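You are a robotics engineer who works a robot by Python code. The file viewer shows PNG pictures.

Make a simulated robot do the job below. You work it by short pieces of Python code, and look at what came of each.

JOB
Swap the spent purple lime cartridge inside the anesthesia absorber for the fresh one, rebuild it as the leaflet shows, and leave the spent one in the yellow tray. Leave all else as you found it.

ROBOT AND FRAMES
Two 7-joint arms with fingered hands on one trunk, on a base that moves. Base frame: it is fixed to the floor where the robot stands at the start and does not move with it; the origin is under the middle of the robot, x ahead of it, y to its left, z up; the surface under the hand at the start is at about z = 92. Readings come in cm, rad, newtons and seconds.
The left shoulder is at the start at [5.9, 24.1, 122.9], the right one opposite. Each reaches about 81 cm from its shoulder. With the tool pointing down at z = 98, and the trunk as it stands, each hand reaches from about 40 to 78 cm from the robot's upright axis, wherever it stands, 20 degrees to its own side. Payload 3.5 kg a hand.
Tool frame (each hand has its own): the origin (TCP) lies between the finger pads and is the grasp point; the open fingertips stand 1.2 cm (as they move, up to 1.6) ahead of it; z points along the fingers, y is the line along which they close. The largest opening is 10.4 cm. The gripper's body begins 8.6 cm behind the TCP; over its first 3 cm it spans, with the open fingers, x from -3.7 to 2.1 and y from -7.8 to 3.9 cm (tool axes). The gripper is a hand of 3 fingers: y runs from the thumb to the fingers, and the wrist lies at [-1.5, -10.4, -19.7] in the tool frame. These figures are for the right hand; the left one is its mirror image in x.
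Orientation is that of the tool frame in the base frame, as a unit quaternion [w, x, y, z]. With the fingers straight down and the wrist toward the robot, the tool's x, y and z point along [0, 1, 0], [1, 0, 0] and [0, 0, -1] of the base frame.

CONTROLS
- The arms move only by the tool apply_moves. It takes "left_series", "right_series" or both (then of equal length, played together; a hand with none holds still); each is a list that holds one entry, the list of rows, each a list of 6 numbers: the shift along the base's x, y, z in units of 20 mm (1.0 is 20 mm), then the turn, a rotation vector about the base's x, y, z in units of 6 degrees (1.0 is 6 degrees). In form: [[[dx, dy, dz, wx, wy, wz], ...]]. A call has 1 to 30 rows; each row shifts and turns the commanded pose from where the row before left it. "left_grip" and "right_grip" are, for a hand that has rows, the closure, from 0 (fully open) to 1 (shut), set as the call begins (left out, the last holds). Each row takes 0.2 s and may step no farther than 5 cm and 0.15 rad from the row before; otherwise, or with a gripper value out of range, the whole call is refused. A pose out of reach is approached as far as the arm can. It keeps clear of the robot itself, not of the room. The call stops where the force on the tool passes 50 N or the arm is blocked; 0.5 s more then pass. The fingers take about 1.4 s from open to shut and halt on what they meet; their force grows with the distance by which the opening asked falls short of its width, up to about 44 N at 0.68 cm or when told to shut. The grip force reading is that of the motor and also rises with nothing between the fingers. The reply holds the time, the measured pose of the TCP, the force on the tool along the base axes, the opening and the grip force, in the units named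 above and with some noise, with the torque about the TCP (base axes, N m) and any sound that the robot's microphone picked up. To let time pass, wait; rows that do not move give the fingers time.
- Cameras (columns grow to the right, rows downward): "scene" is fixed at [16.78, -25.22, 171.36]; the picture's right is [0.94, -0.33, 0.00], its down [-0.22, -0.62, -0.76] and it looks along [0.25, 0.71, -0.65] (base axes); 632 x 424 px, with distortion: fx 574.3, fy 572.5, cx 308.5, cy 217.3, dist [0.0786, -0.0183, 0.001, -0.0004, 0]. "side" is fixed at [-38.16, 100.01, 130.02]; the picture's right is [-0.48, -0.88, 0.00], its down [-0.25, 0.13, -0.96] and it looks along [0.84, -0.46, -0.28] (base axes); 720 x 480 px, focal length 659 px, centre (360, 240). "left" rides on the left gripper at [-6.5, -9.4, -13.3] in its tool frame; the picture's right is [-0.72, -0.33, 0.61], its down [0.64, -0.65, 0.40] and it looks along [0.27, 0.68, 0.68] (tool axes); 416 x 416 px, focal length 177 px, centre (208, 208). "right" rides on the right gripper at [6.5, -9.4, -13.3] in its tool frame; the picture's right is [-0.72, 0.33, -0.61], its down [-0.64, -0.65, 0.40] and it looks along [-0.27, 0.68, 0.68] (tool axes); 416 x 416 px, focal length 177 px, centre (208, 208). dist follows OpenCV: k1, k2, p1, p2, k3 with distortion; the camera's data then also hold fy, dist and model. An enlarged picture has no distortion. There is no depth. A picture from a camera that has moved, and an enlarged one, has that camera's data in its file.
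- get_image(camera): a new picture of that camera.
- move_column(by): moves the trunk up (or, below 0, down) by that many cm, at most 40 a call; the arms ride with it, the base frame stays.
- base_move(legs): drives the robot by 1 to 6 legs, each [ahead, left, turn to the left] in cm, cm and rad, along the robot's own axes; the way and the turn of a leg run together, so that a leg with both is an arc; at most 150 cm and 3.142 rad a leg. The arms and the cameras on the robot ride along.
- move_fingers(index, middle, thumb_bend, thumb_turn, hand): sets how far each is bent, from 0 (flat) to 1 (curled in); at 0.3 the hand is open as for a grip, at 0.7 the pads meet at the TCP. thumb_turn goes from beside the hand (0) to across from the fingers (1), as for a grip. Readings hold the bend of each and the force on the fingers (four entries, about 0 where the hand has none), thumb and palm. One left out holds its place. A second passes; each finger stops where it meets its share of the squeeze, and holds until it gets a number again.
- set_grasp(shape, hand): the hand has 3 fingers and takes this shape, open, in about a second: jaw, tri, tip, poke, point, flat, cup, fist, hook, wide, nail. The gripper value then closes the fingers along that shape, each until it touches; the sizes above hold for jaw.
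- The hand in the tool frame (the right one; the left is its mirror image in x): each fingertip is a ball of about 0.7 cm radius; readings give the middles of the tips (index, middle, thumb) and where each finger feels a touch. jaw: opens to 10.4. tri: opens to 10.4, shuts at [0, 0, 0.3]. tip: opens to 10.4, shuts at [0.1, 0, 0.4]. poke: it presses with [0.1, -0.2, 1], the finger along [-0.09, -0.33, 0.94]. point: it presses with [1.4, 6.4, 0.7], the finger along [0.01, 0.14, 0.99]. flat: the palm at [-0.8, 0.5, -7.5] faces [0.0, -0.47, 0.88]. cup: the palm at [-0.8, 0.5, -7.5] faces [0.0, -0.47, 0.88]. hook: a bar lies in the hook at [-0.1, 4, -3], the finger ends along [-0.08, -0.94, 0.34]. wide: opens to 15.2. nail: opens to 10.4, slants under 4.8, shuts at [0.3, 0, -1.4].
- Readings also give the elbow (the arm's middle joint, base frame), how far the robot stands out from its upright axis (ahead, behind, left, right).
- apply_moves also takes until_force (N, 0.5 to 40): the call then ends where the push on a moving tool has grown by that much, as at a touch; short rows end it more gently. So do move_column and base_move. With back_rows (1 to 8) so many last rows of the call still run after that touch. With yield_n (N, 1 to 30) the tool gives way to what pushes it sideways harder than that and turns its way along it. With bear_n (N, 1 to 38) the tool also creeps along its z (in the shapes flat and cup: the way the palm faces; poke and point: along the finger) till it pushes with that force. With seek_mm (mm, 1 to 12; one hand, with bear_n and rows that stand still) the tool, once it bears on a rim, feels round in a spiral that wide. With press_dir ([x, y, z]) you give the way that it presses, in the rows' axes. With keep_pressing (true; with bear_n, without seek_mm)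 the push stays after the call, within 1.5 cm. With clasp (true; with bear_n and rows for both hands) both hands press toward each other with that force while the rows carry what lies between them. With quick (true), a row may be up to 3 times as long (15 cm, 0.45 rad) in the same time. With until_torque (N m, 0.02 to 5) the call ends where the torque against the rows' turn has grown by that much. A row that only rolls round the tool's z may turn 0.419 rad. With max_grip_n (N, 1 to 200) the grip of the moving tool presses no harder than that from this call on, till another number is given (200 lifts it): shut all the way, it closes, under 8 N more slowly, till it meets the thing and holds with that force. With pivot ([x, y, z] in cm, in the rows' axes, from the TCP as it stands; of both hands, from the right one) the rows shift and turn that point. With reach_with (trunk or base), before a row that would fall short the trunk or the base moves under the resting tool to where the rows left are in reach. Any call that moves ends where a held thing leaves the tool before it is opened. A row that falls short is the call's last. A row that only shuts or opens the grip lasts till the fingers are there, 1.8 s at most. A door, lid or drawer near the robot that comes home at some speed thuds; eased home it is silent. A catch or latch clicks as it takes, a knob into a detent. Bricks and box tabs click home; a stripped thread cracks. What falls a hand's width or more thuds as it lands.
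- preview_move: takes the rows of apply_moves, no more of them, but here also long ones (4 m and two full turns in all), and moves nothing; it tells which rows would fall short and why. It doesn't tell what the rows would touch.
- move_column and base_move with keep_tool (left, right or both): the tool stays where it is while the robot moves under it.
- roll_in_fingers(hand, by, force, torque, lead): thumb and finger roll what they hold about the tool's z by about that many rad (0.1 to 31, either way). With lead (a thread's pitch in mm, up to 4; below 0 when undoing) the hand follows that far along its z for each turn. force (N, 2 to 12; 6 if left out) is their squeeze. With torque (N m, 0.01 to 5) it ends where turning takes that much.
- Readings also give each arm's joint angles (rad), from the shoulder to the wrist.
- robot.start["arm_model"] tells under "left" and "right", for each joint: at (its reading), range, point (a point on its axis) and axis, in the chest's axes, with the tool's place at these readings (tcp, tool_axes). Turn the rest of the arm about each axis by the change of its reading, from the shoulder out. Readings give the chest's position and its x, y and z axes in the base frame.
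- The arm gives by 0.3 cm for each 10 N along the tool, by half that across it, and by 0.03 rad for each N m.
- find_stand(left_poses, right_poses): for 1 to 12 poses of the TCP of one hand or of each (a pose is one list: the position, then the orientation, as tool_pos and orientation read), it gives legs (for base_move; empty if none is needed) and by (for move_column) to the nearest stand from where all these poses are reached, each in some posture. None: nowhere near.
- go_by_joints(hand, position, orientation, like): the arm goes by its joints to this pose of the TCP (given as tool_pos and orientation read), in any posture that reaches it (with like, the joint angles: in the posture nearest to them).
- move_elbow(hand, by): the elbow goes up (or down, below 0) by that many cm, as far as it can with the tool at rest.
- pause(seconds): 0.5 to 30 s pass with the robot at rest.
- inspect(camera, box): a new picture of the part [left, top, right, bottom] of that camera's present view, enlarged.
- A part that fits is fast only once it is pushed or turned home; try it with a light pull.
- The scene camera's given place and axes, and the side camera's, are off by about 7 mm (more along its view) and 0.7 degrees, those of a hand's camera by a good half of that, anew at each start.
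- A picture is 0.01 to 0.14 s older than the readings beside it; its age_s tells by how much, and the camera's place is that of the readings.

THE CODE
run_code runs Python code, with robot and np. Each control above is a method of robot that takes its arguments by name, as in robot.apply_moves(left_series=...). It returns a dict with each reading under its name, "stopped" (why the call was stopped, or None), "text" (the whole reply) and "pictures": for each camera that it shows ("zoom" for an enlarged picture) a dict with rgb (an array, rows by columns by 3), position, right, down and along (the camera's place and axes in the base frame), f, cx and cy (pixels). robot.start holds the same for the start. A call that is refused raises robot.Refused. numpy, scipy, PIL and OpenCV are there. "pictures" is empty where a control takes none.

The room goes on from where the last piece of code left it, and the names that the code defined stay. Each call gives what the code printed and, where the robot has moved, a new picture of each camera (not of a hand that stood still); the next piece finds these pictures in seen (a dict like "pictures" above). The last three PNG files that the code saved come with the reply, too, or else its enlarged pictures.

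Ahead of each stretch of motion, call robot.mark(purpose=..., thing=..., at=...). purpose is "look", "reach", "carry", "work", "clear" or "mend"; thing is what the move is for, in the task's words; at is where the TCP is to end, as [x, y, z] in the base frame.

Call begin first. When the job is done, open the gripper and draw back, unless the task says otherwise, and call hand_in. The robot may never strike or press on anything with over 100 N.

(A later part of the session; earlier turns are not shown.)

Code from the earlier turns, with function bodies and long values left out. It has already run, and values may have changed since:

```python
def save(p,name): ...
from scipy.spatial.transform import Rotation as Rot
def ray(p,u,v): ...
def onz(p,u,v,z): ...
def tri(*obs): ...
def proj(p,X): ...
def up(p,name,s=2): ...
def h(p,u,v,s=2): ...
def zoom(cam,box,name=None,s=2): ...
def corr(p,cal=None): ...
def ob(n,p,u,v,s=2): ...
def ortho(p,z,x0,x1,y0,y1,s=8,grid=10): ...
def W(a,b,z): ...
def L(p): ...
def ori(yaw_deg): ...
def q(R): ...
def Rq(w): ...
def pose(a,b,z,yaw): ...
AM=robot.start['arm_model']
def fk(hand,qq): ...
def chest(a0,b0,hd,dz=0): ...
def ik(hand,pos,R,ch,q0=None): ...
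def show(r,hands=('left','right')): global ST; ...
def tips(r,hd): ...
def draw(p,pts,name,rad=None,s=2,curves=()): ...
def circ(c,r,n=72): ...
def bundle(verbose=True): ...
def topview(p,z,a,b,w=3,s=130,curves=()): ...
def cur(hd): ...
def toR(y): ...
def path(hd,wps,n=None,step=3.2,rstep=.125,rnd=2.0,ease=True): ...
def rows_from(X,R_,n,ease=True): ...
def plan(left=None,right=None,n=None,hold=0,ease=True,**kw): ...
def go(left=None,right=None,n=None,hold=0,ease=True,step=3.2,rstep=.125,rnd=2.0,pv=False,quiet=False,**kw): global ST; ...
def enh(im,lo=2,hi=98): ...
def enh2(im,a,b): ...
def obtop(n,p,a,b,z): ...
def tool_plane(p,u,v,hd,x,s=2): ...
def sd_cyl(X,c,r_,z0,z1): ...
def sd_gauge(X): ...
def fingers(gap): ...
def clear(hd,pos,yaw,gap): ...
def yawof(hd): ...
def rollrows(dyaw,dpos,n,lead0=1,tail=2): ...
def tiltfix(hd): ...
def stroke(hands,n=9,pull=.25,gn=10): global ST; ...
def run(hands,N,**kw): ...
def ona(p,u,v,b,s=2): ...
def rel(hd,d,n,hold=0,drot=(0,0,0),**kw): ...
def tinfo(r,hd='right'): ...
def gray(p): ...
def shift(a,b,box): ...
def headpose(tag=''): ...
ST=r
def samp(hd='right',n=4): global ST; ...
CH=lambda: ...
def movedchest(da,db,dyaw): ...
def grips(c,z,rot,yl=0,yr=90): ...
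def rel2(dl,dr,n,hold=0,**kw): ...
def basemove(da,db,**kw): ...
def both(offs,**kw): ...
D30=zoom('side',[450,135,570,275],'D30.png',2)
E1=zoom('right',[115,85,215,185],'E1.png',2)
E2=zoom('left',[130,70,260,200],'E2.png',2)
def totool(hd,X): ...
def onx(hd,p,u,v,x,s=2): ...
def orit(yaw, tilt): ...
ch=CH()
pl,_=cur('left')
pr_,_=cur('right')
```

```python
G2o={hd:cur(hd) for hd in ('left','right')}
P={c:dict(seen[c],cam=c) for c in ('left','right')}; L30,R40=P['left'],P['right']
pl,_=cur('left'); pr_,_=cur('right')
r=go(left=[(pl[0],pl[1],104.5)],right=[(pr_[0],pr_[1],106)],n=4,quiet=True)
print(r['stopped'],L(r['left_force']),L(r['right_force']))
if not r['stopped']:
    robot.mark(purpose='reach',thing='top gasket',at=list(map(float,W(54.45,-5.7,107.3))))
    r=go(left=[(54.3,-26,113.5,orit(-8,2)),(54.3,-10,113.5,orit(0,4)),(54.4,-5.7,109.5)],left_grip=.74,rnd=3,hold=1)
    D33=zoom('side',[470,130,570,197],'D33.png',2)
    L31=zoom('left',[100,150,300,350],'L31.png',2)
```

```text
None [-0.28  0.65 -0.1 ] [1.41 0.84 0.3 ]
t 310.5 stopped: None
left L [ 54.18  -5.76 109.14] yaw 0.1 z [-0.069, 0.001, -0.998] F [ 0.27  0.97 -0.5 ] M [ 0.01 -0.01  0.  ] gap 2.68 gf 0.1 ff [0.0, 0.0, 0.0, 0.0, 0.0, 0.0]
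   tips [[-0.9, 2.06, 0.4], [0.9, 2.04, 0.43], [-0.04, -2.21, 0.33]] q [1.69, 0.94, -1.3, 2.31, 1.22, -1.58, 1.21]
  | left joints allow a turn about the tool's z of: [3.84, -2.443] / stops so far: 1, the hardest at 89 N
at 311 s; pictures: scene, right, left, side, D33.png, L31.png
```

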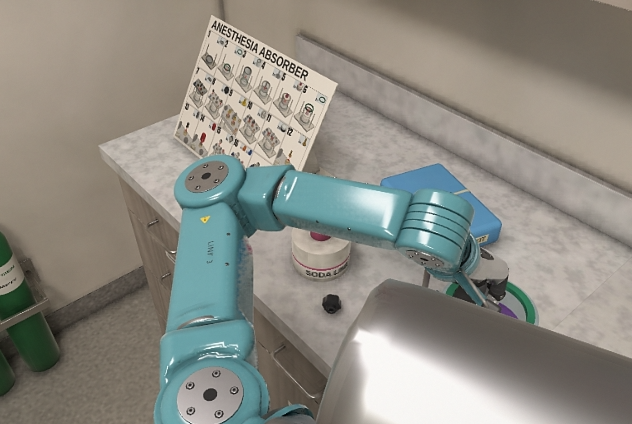

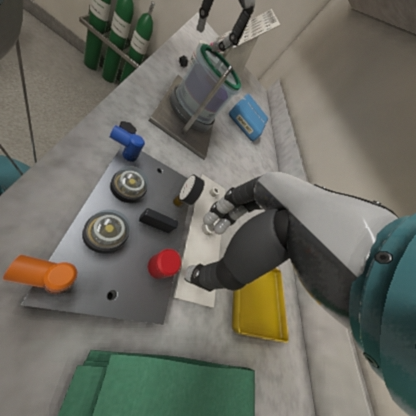

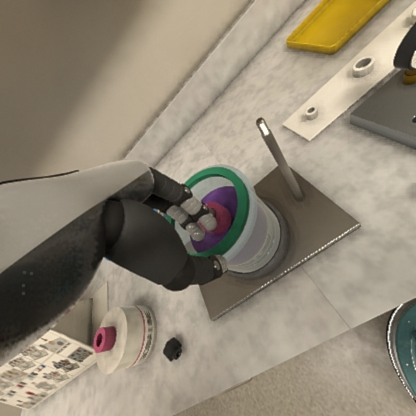

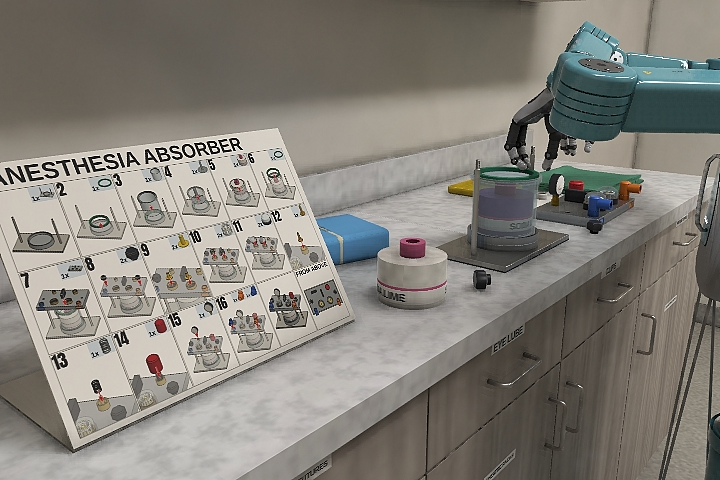

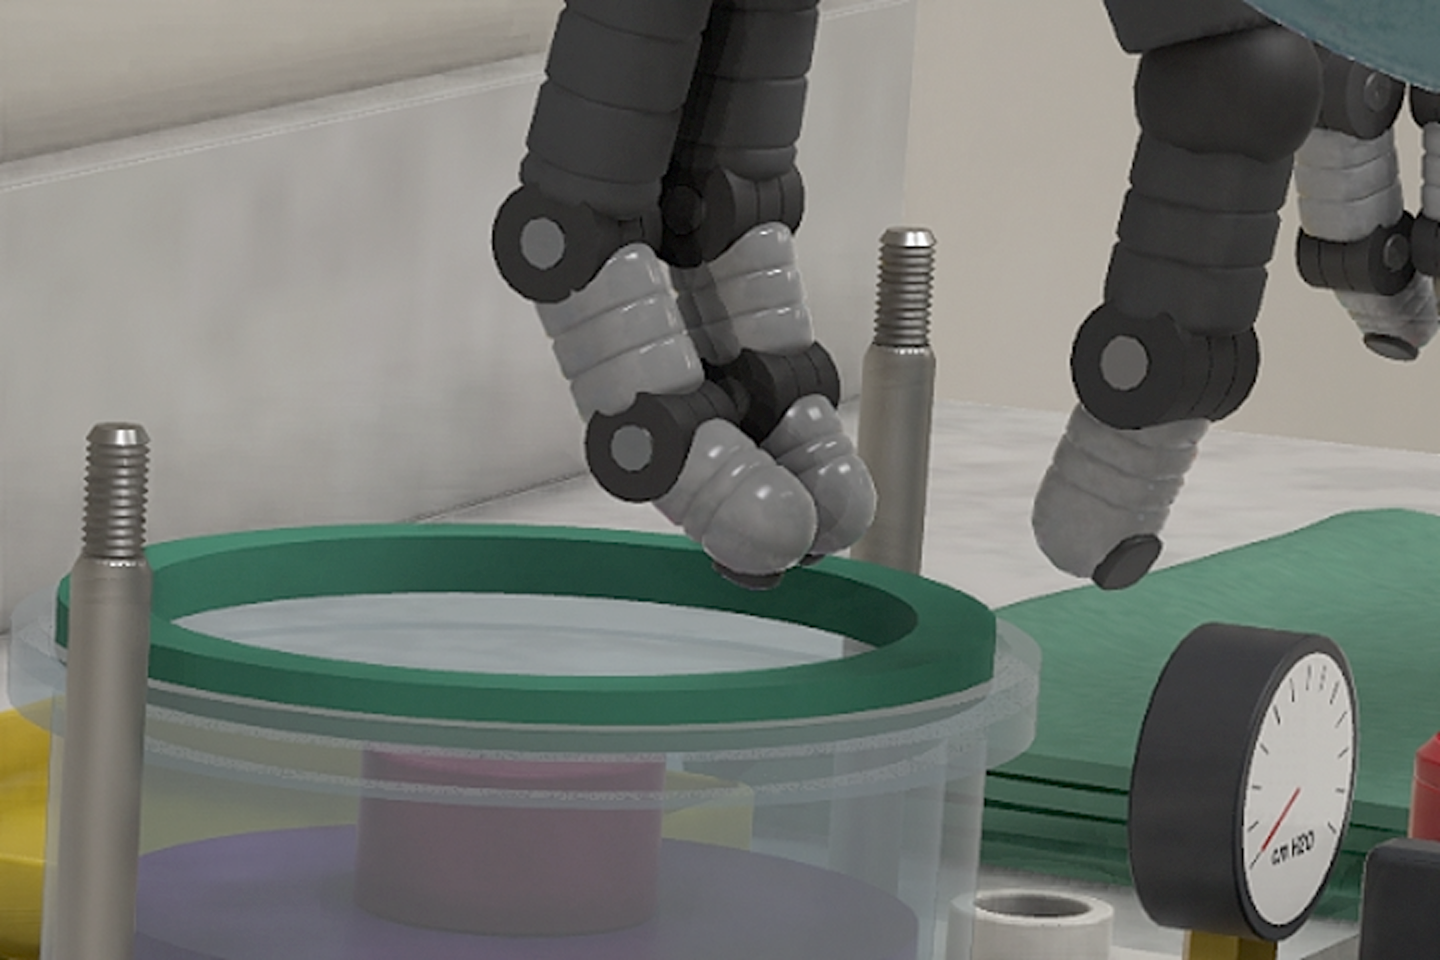

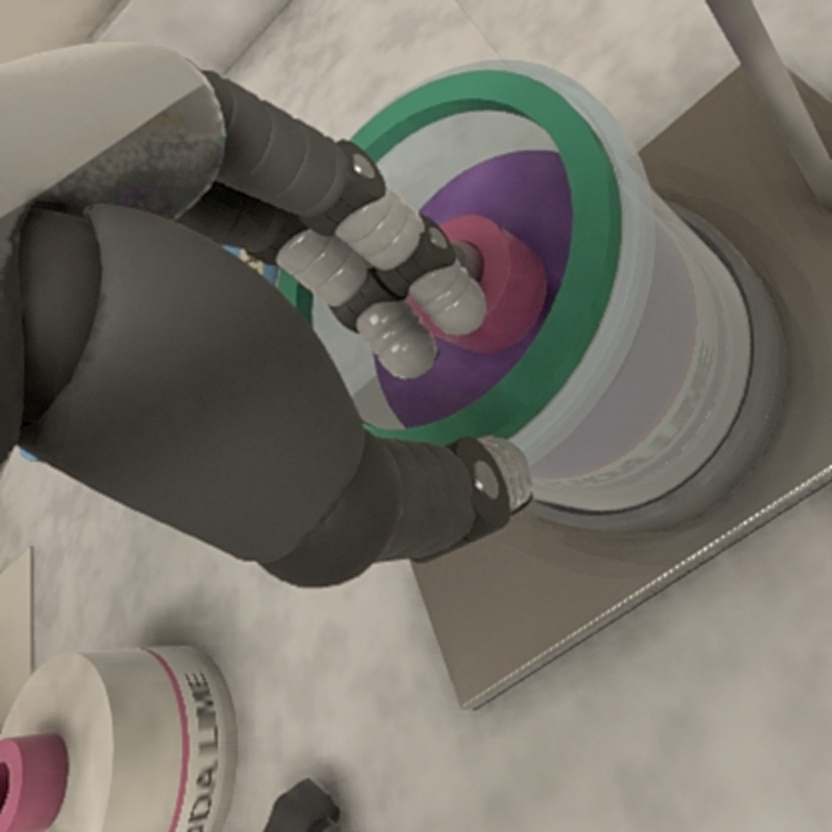

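```python
def ringc(a,b):
    return [circ(W(a,b,106.9),6.1),circ(W(a,b,106.9),5.0),circ(W(a,b,106.35),6.75),circ(W(a,b,104.9),2.0)]
draw(D33,list(tips(ST,'left')),'D33o.png',rad=.66,curves=ringc(59.97,-5.7))
draw(L31,list(tips(ST,'left')),'L31o.png',rad=.66,curves=ringc(59.97,-5.7))
print([L(t) for t in tips(ST,'left')])
S31=zoom('scene',[440,250,560,330])
draw(S31,list(tips(ST,'left')),'S31o.png',rad=.66,curves=ringc(59.97,-5.7))
```

```text
[array([ 56.2 ,  -6.66, 108.6 ]), array([ 56.18,  -4.86, 108.57]), array([ 51.95,  -5.8 , 108.96])]
at 311 s; pictures: D33o.png, L31o.png, S31o.png
```

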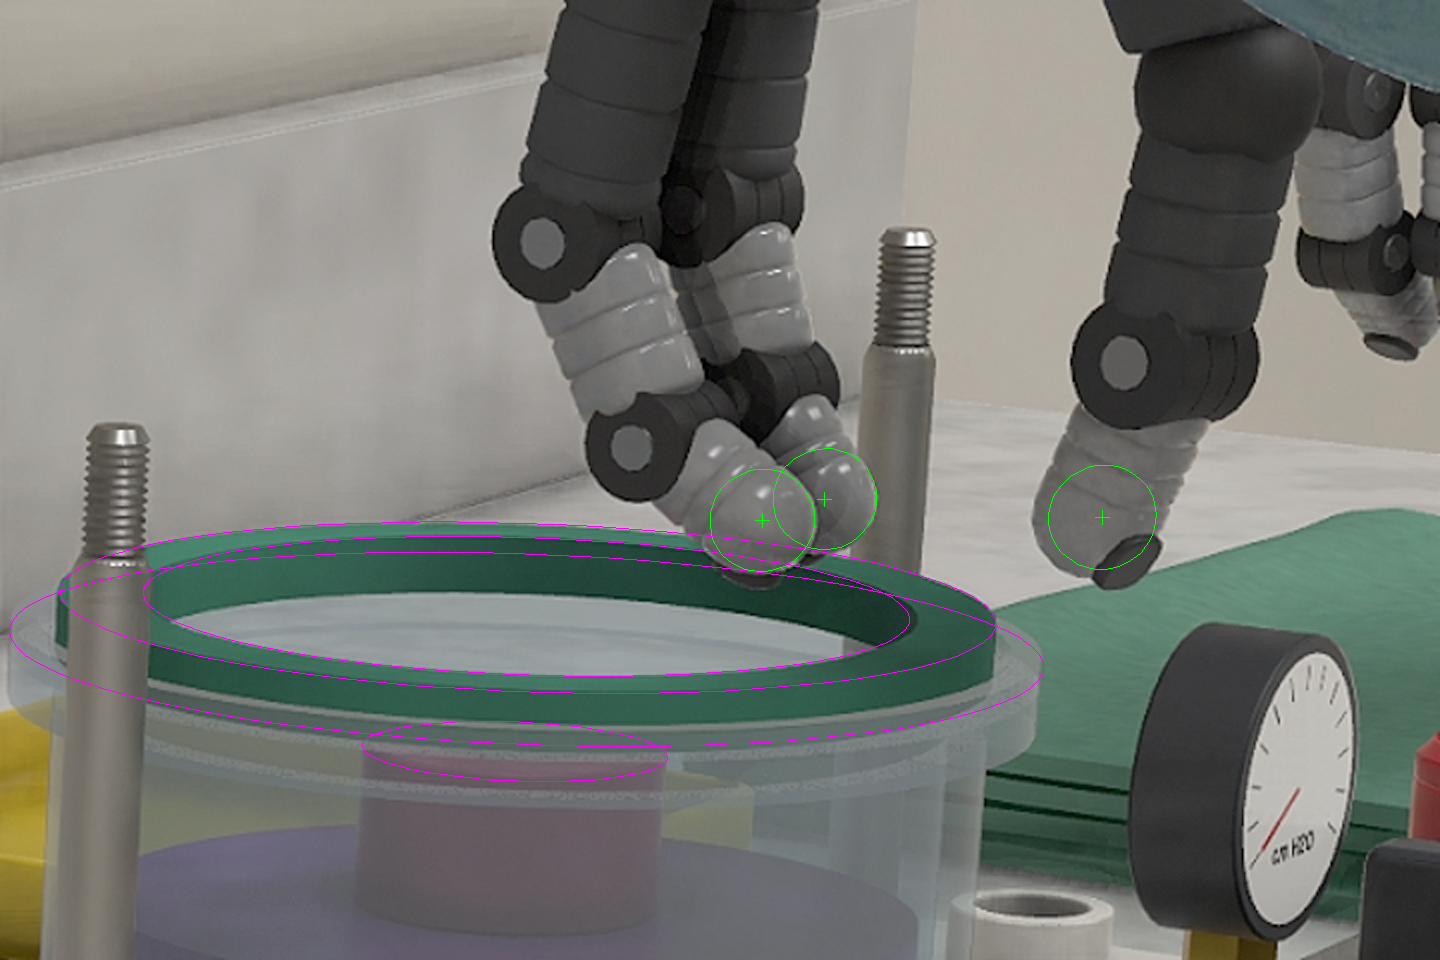

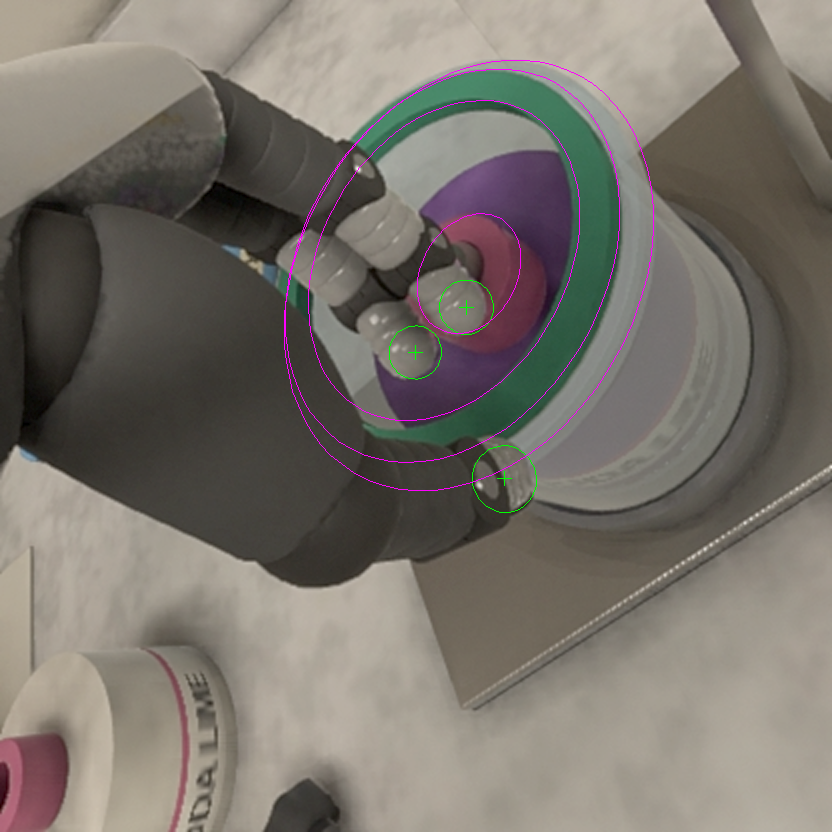

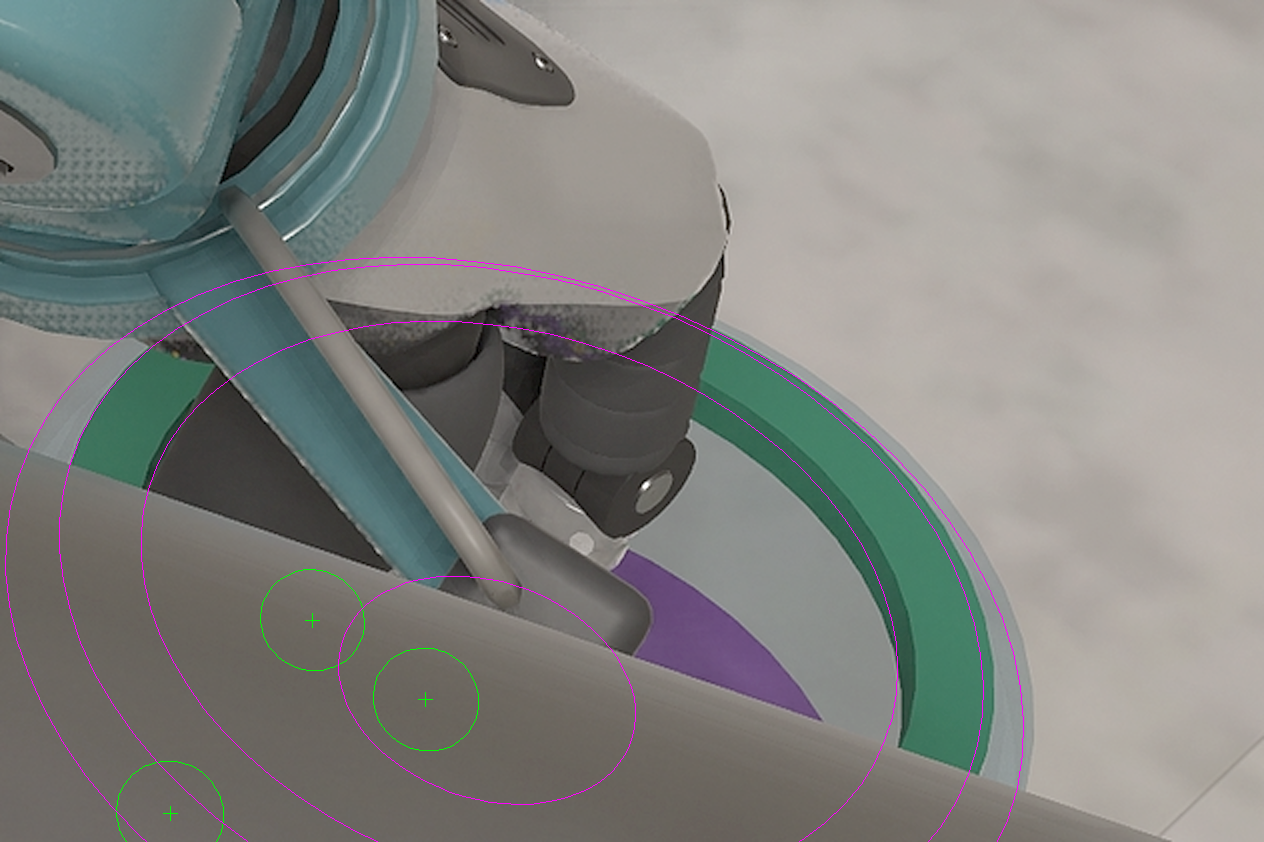

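```python
p,_=cur('left')
r=rel('left',np.array([54.5,-5.75,107.38])-p,3,hold=1,left_grip=.81,until_force=5)
print([L(t) for t in tips(ST,'left')])
D34=zoom('side',[495,150,555,190],'D34.png',2)
```

```text
t 312.1 stopped: stopped in row 4 (left hand): the force on the tool changed by as much as was asked; the commanded pose now lies on the row's line, as far along as the tool got
left L [ 54.59  -5.82 107.53] yaw 0.1 z [-0.069, 0.001, -0.998] F [-0.56 -0.32  0.  ] M [-0.01 -0.03  0.03] gap 1.98 gf 0.0 ff [0.0, 0.1, 0.1, 0.0, 0.1, 0.0]
   tips [[-0.89, 1.74, 0.41], [0.81, 1.63, 0.36], [-0.06, -1.97, 0.28]] q [1.67, 0.95, -1.34, 2.31, 1.17, -1.54, 1.22]
  | left joints allow a turn about the tool's z of: [3.84, -2.269] / stops so far: 1, the hardest at 89 N / stopped in row 4 (left hand): the force on the tool changed by as much as was asked; the commanded pose now lies on the row's line, as far along as the tool got
[array([ 56.3,  -6.7, 107. ]), array([ 56.19,  -5.  , 107.06]), array([ 52.61,  -5.88, 107.39])]
at 312 s; pictures: scene, left, side, D34.png
```

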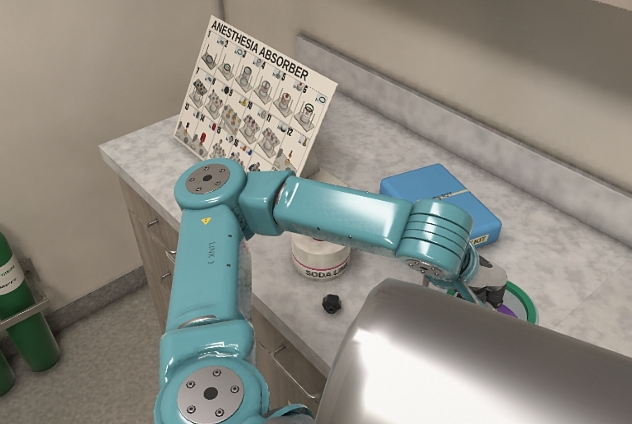

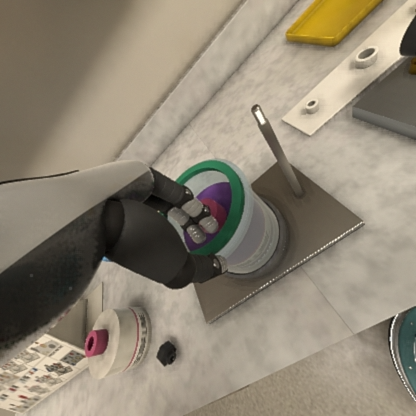

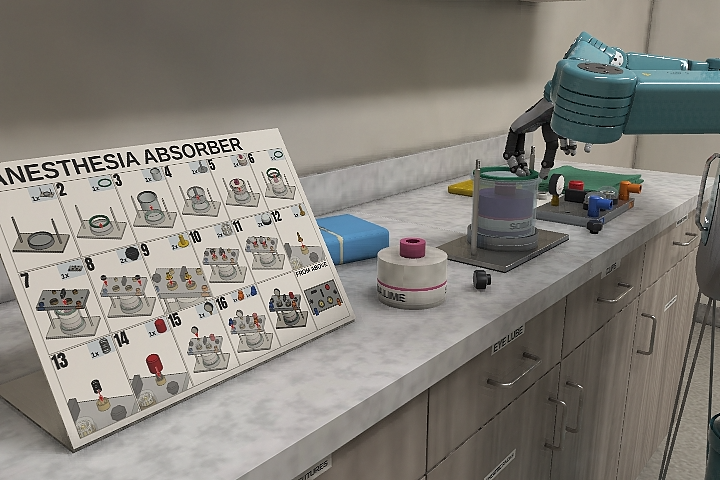

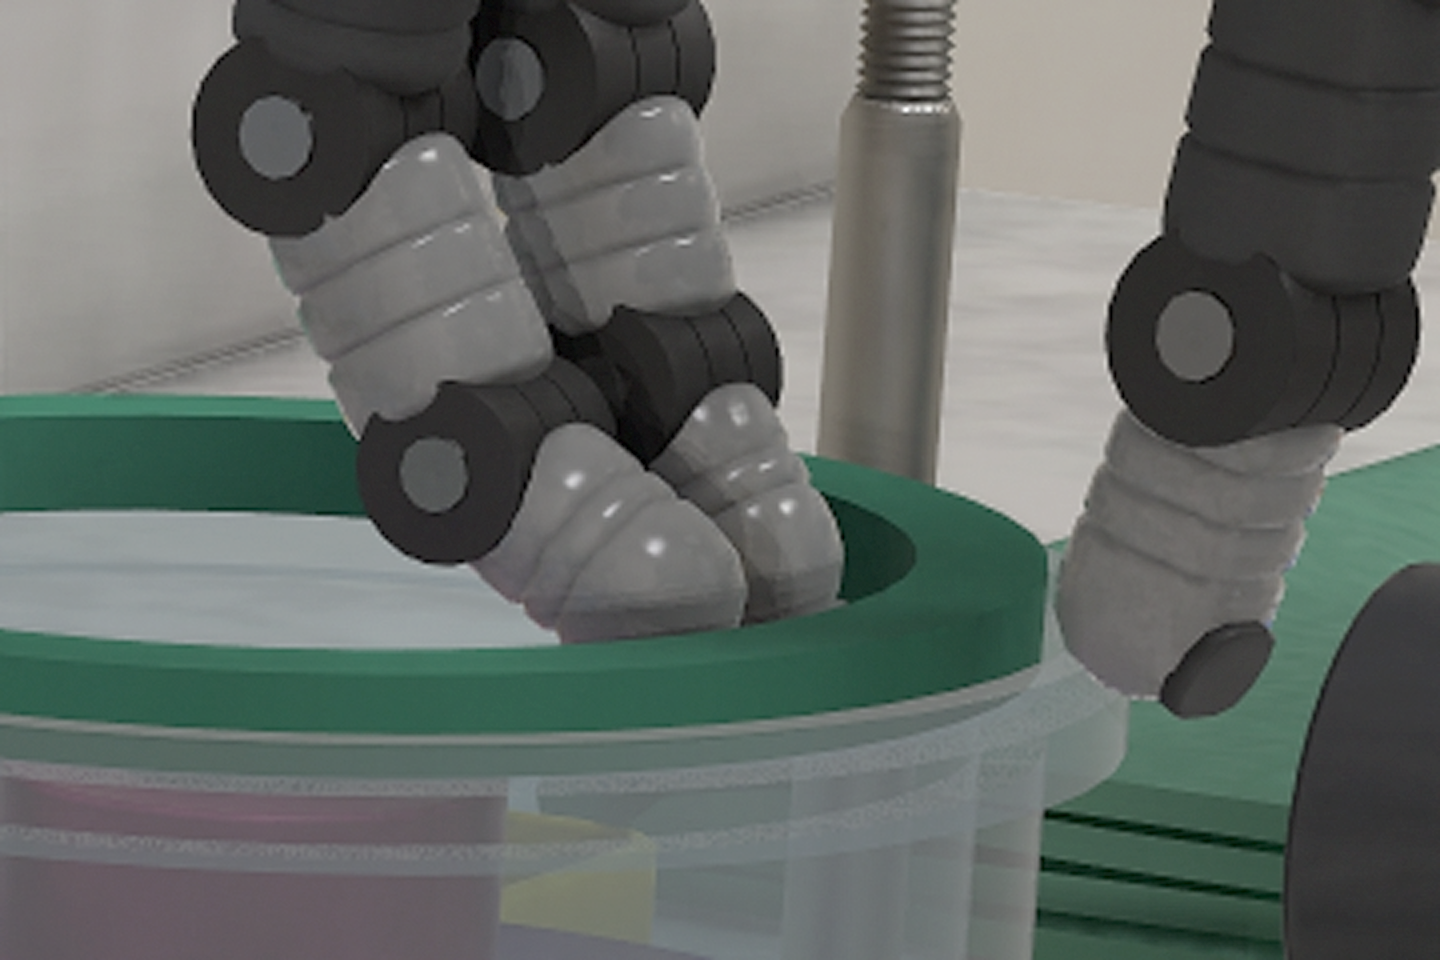

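```python
def touches(r,hd):
    t=r.get(hd+'_touch'); R=Rq(r[hd+'_orientation'])
    return [None if t is None or t[i] is None else L(np.array(r[hd+'_tool_pos'])+R.apply(t[i])) for i in range(3)]
r=rel('left',(-.05,0.03,-.1),1,hold=4,left_grip=1,max_grip_n=5)
tinfo(r,'left'); print(touches(r,'left')); print([L(t) for t in tips(ST,'left')])
D35=zoom('side',[495,150,555,190],'D35.png',2)
```

```text
t 313.4 stopped: None
left L [ 54.55  -5.82 107.53] yaw 0.1 z [-0.069, 0.001, -0.998] F [-1.61 -1.09  2.3 ] M [ 0.01  0.04 -0.01] gap 0.19 gf 5.1 ff [2.4, 2.5, 0.1, 0.1, 7.8, 0.2]
   tips [[-0.87, 1.0, 0.45], [0.78, 0.86, 0.36], [-0.03, -1.1, 0.34]] q [1.67, 0.95, -1.34, 2.31, 1.17, -1.54, 1.22]
  | left joints allow a turn about the tool's z of: [3.84, -2.269] / stops so far: 1, the hardest at 89 N
   mean [-1.35 -0.2   2.62]
   touch-centre [[-0.11, -0.53, 0.05], [0.24, -0.46, 0.17], [0.0, 0.41, 0.36]]
[array([ 54.99,  -6.8 , 107.  ]), array([ 54.91,  -4.8 , 106.98]), array([ 53.81,  -5.85, 106.88])]
[array([ 55.52,  -6.69, 107.01]), array([ 55.38,  -5.04, 107.11]), array([ 53.43,  -5.85, 107.27])]
at 313 s; pictures: scene, left, side, D35.png
```

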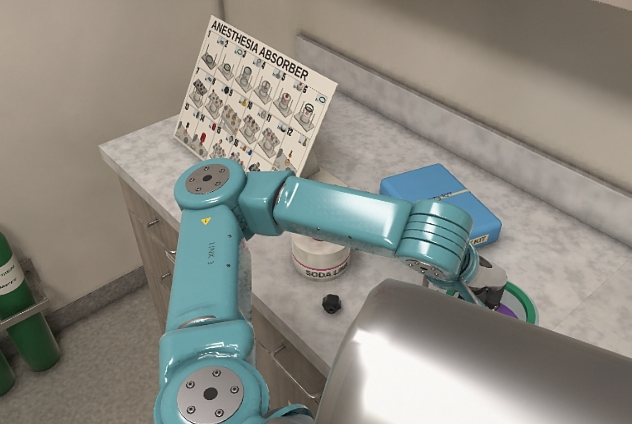

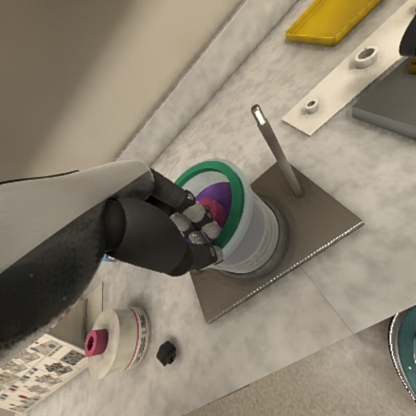

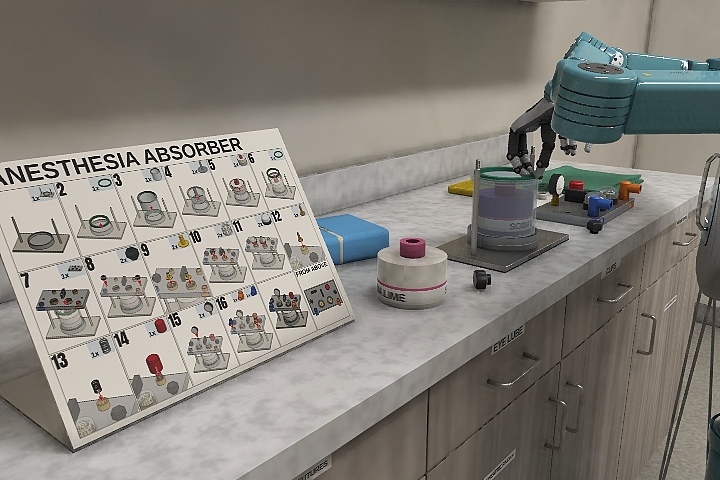

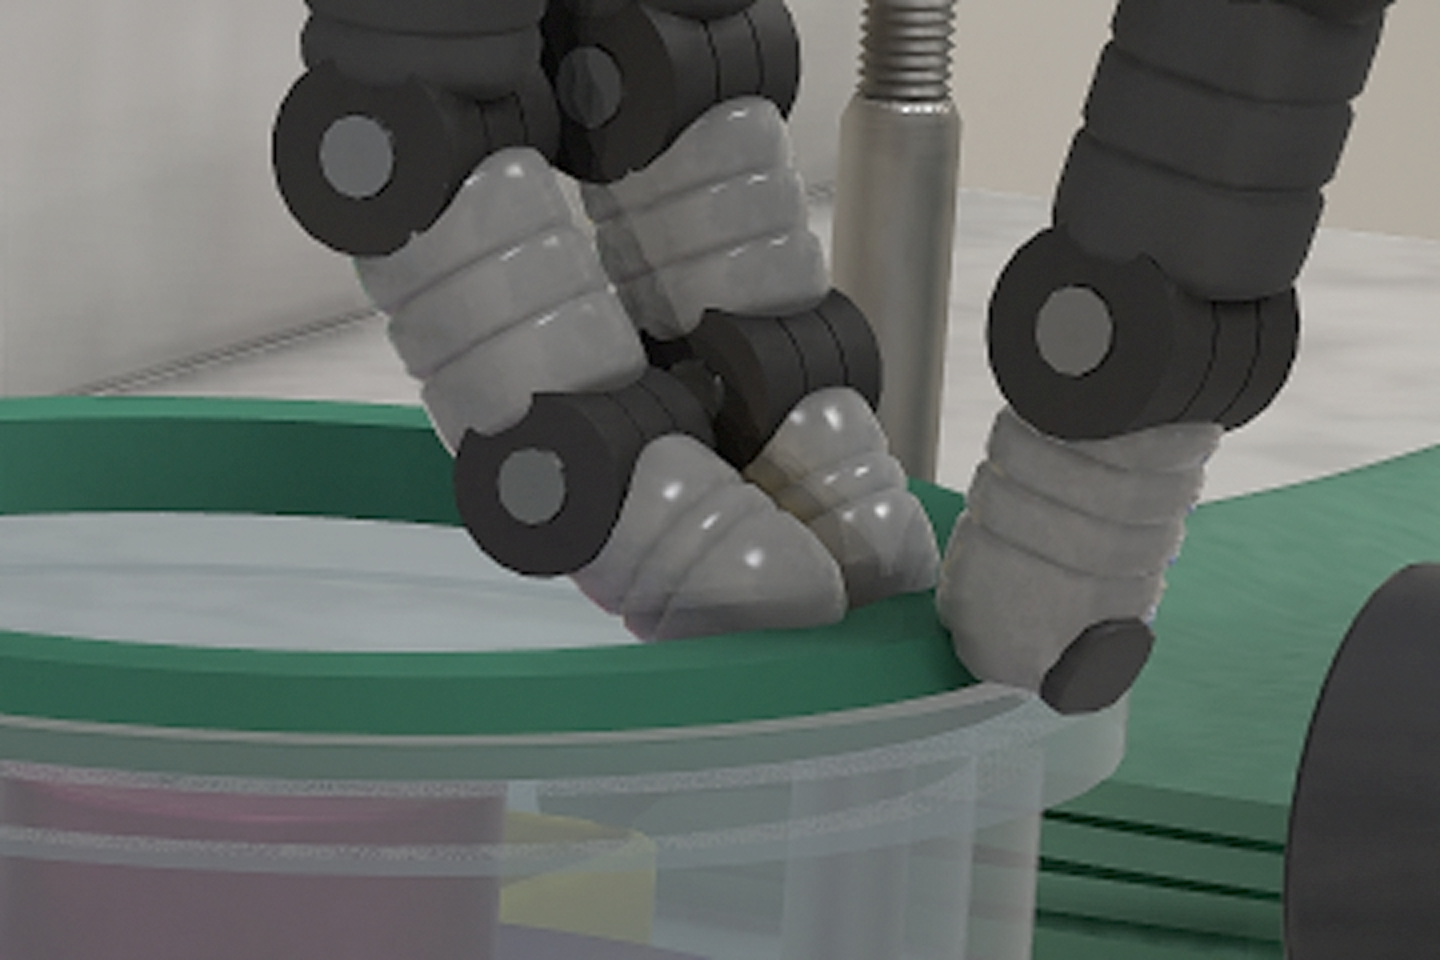

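```python
robot.mark(purpose='reach',thing='top gasket',at=list(map(float,W(54.5,-5.8,107.25))))
rows=[[0.]*6,[float(x) for x in W(0,0,-.22)/2]+[0.,0.,0.],[0.]*6,[0.]*6]
r=robot.apply_moves(left_series=[rows],left_grip=.89); show(r,['left']); print(L(r['left_mean force']),touches(r,'left'),[L(t) for t in tips(ST,'left')])
```

```text
t 315.1 stopped: None
left L [ 54.58  -5.85 107.25] yaw 0.1 z [-0.069, 0.001, -0.998] F [-0.78  0.2   0.5 ] M [-0.02  0.02  0.02] gap 1.21 gf 0.0 ff [0.1, 0.0, 0.0, 0.1, 1.2, 0.0]
   tips [[-0.88, 1.37, 0.35], [0.83, 1.4, 0.4], [-0.03, -1.8, 0.36]] q [1.66, 0.95, -1.35, 2.32, 1.16, -1.54, 1.22]
  | left joints allow a turn about the tool's z of: [3.84, -2.269] / stops so far: 1, the hardest at 89 N
[-0.29  0.02  1.25] [None, None, array([ 53.31,  -5.8 , 106.52])] [array([ 55.93,  -6.72, 106.81]), array([ 55.95,  -5.01, 106.76]), array([ 52.76,  -5.88, 107.01])]
at 315 s; pictures: scene, left, side
```

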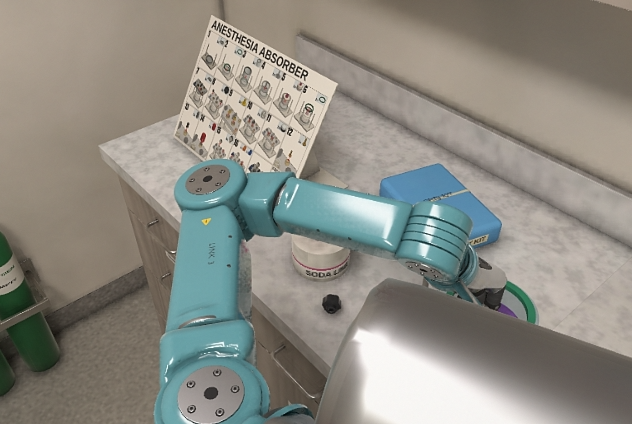

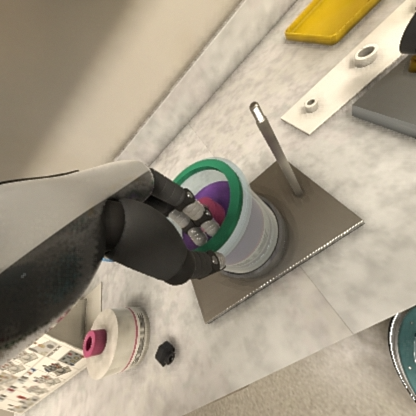

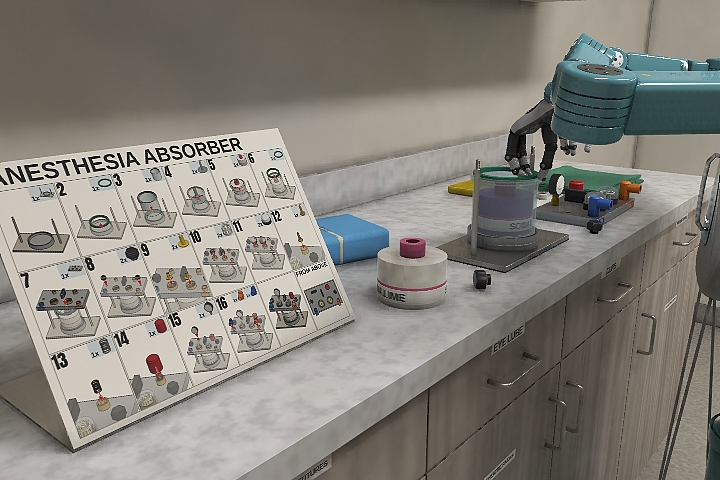

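```python
r=rel('left',(-.03,0.03,.08),1,hold=4,drot=(0,2.5,0),left_grip=1,max_grip_n=6)
tinfo(r,'left'); print(touches(r,'left')); print([L(t) for t in tips(ST,'left')])
D36=zoom('side',[495,150,555,190],'D36.png',2)
```

```text
t 316.2 stopped: None
left L [ 54.57  -5.79 107.33] yaw 0.0 z [-0.114, -0.0, -0.994] F [ 1.23 -0.16  1.9 ] M [-0.03  0.04 -0.02] gap 0.4 gf 6.3 ff [3.7, 2.7, 0.0, 0.0, 6.7, 0.0]
   tips [[-0.92, 0.85, 0.36], [0.95, 0.81, 0.4], [0.04, -1.29, 0.31]] q [1.67, 0.94, -1.34, 2.28, 1.21, -1.55, 1.2]
  | left joints allow a turn about the tool's z of: [3.84, -2.443] / stops so far: 1, the hardest at 89 N
   mean [0.99 0.14 1.23]
   touch-centre [[-0.07, -0.5, 0.17], [0.05, -0.61, 0.08], [0.07, 0.42, 0.32]]
[array([ 54.86,  -6.78, 106.76]), array([ 54.72,  -4.79, 106.83]), array([ 53.64,  -5.68, 106.8 ])]
[array([ 55.38,  -6.71, 106.88]), array([ 55.33,  -4.84, 106.84]), array([ 53.26,  -5.75, 107.17])]
at 316 s; pictures: scene, left, side, D36.png
```

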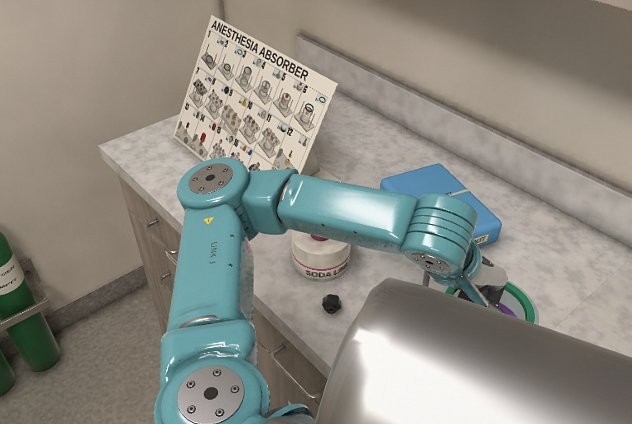

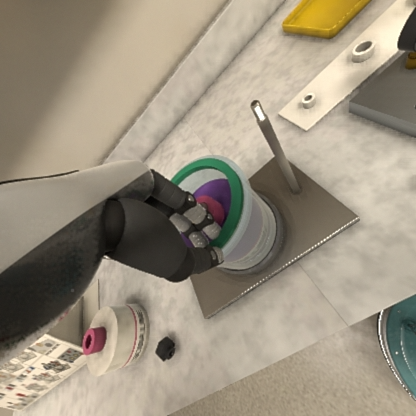

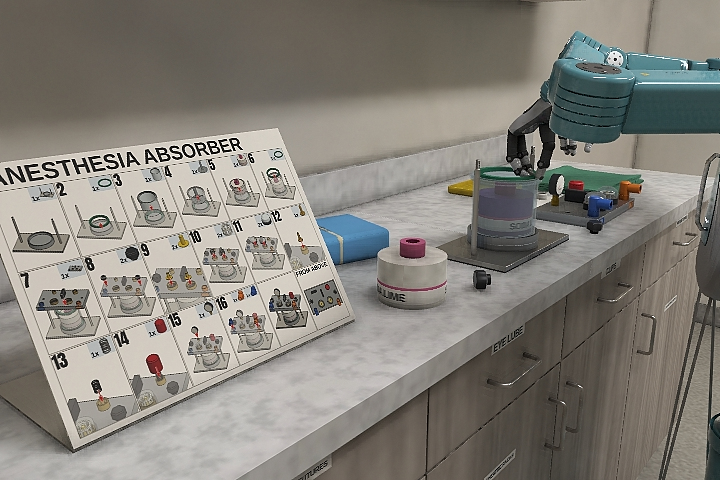

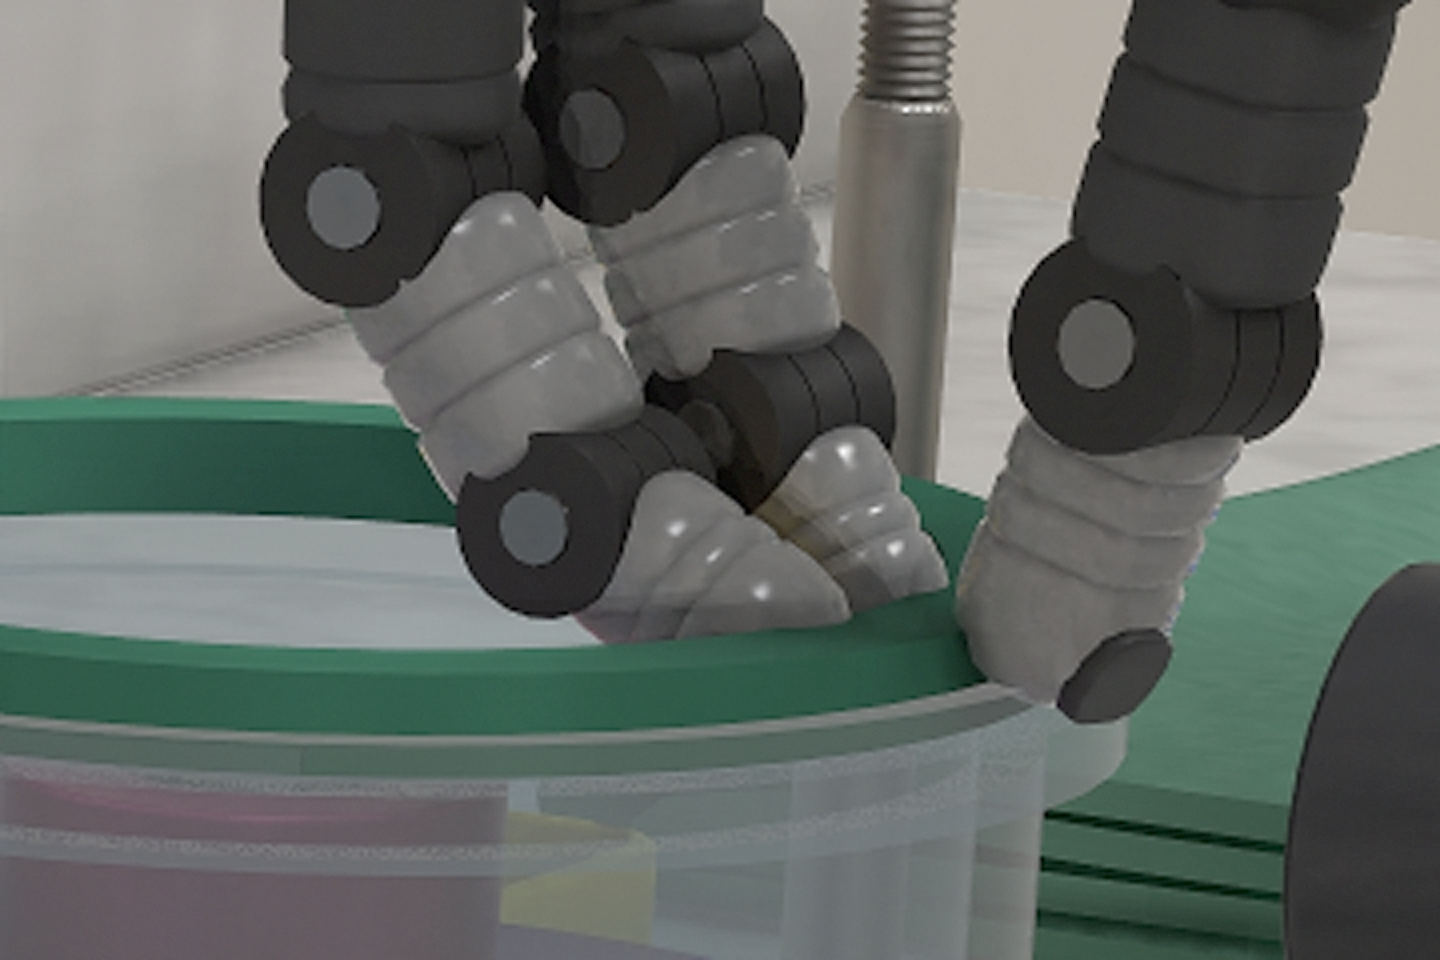

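```python
GK0=cur('left'); L32=zoom('left',[120,130,280,290])
robot.mark(purpose='carry',thing='top gasket',at=list(map(float,W(59.5,15.5,93.4))))
r=rel('left',(0,0,1.6),3,hold=2,until_force=6)
tinfo(r,'left'); print(touches(r,'left')); print([L(t) for t in tips(ST,'left')])
D37=zoom('side',[465,135,565,202],'D37.png',2)
```

```text
t 317.4 stopped: None
left L [ 54.52  -5.62 108.69] yaw 0.0 z [-0.114, -0.0, -0.994] F [ 0.17  0.15 -0.5 ] M [0.01 0.05 0.02] gap 0.38 gf 6.2 ff [2.9, 2.4, 0.0, 0.0, 5.7, 0.0]
   tips [[-0.92, 0.85, 0.36], [0.86, 0.82, 0.4], [0.04, -1.29, 0.31]] q [1.7, 0.93, -1.32, 2.27, 1.25, -1.58, 1.18]
  | left joints allow a turn about the tool's z of: [3.84, -2.443] / stops so far: 1, the hardest at 89 N
   mean [ 0.09  0.12 -0.51]
   touch-centre [[-0.11, -0.55, 0.02], [0.07, -0.54, 0.06], [-0.03, 0.47, 0.09]]
[array([ 54.78,  -6.65, 108.28]), array([ 54.75,  -4.69, 108.2 ]), array([ 53.66,  -5.61, 108.39])]
[array([ 55.33,  -6.54, 108.24]), array([ 55.29,  -4.76, 108.2 ]), array([ 53.21,  -5.58, 108.53])]
at 317 s; pictures: scene, left, side, D37.png
```

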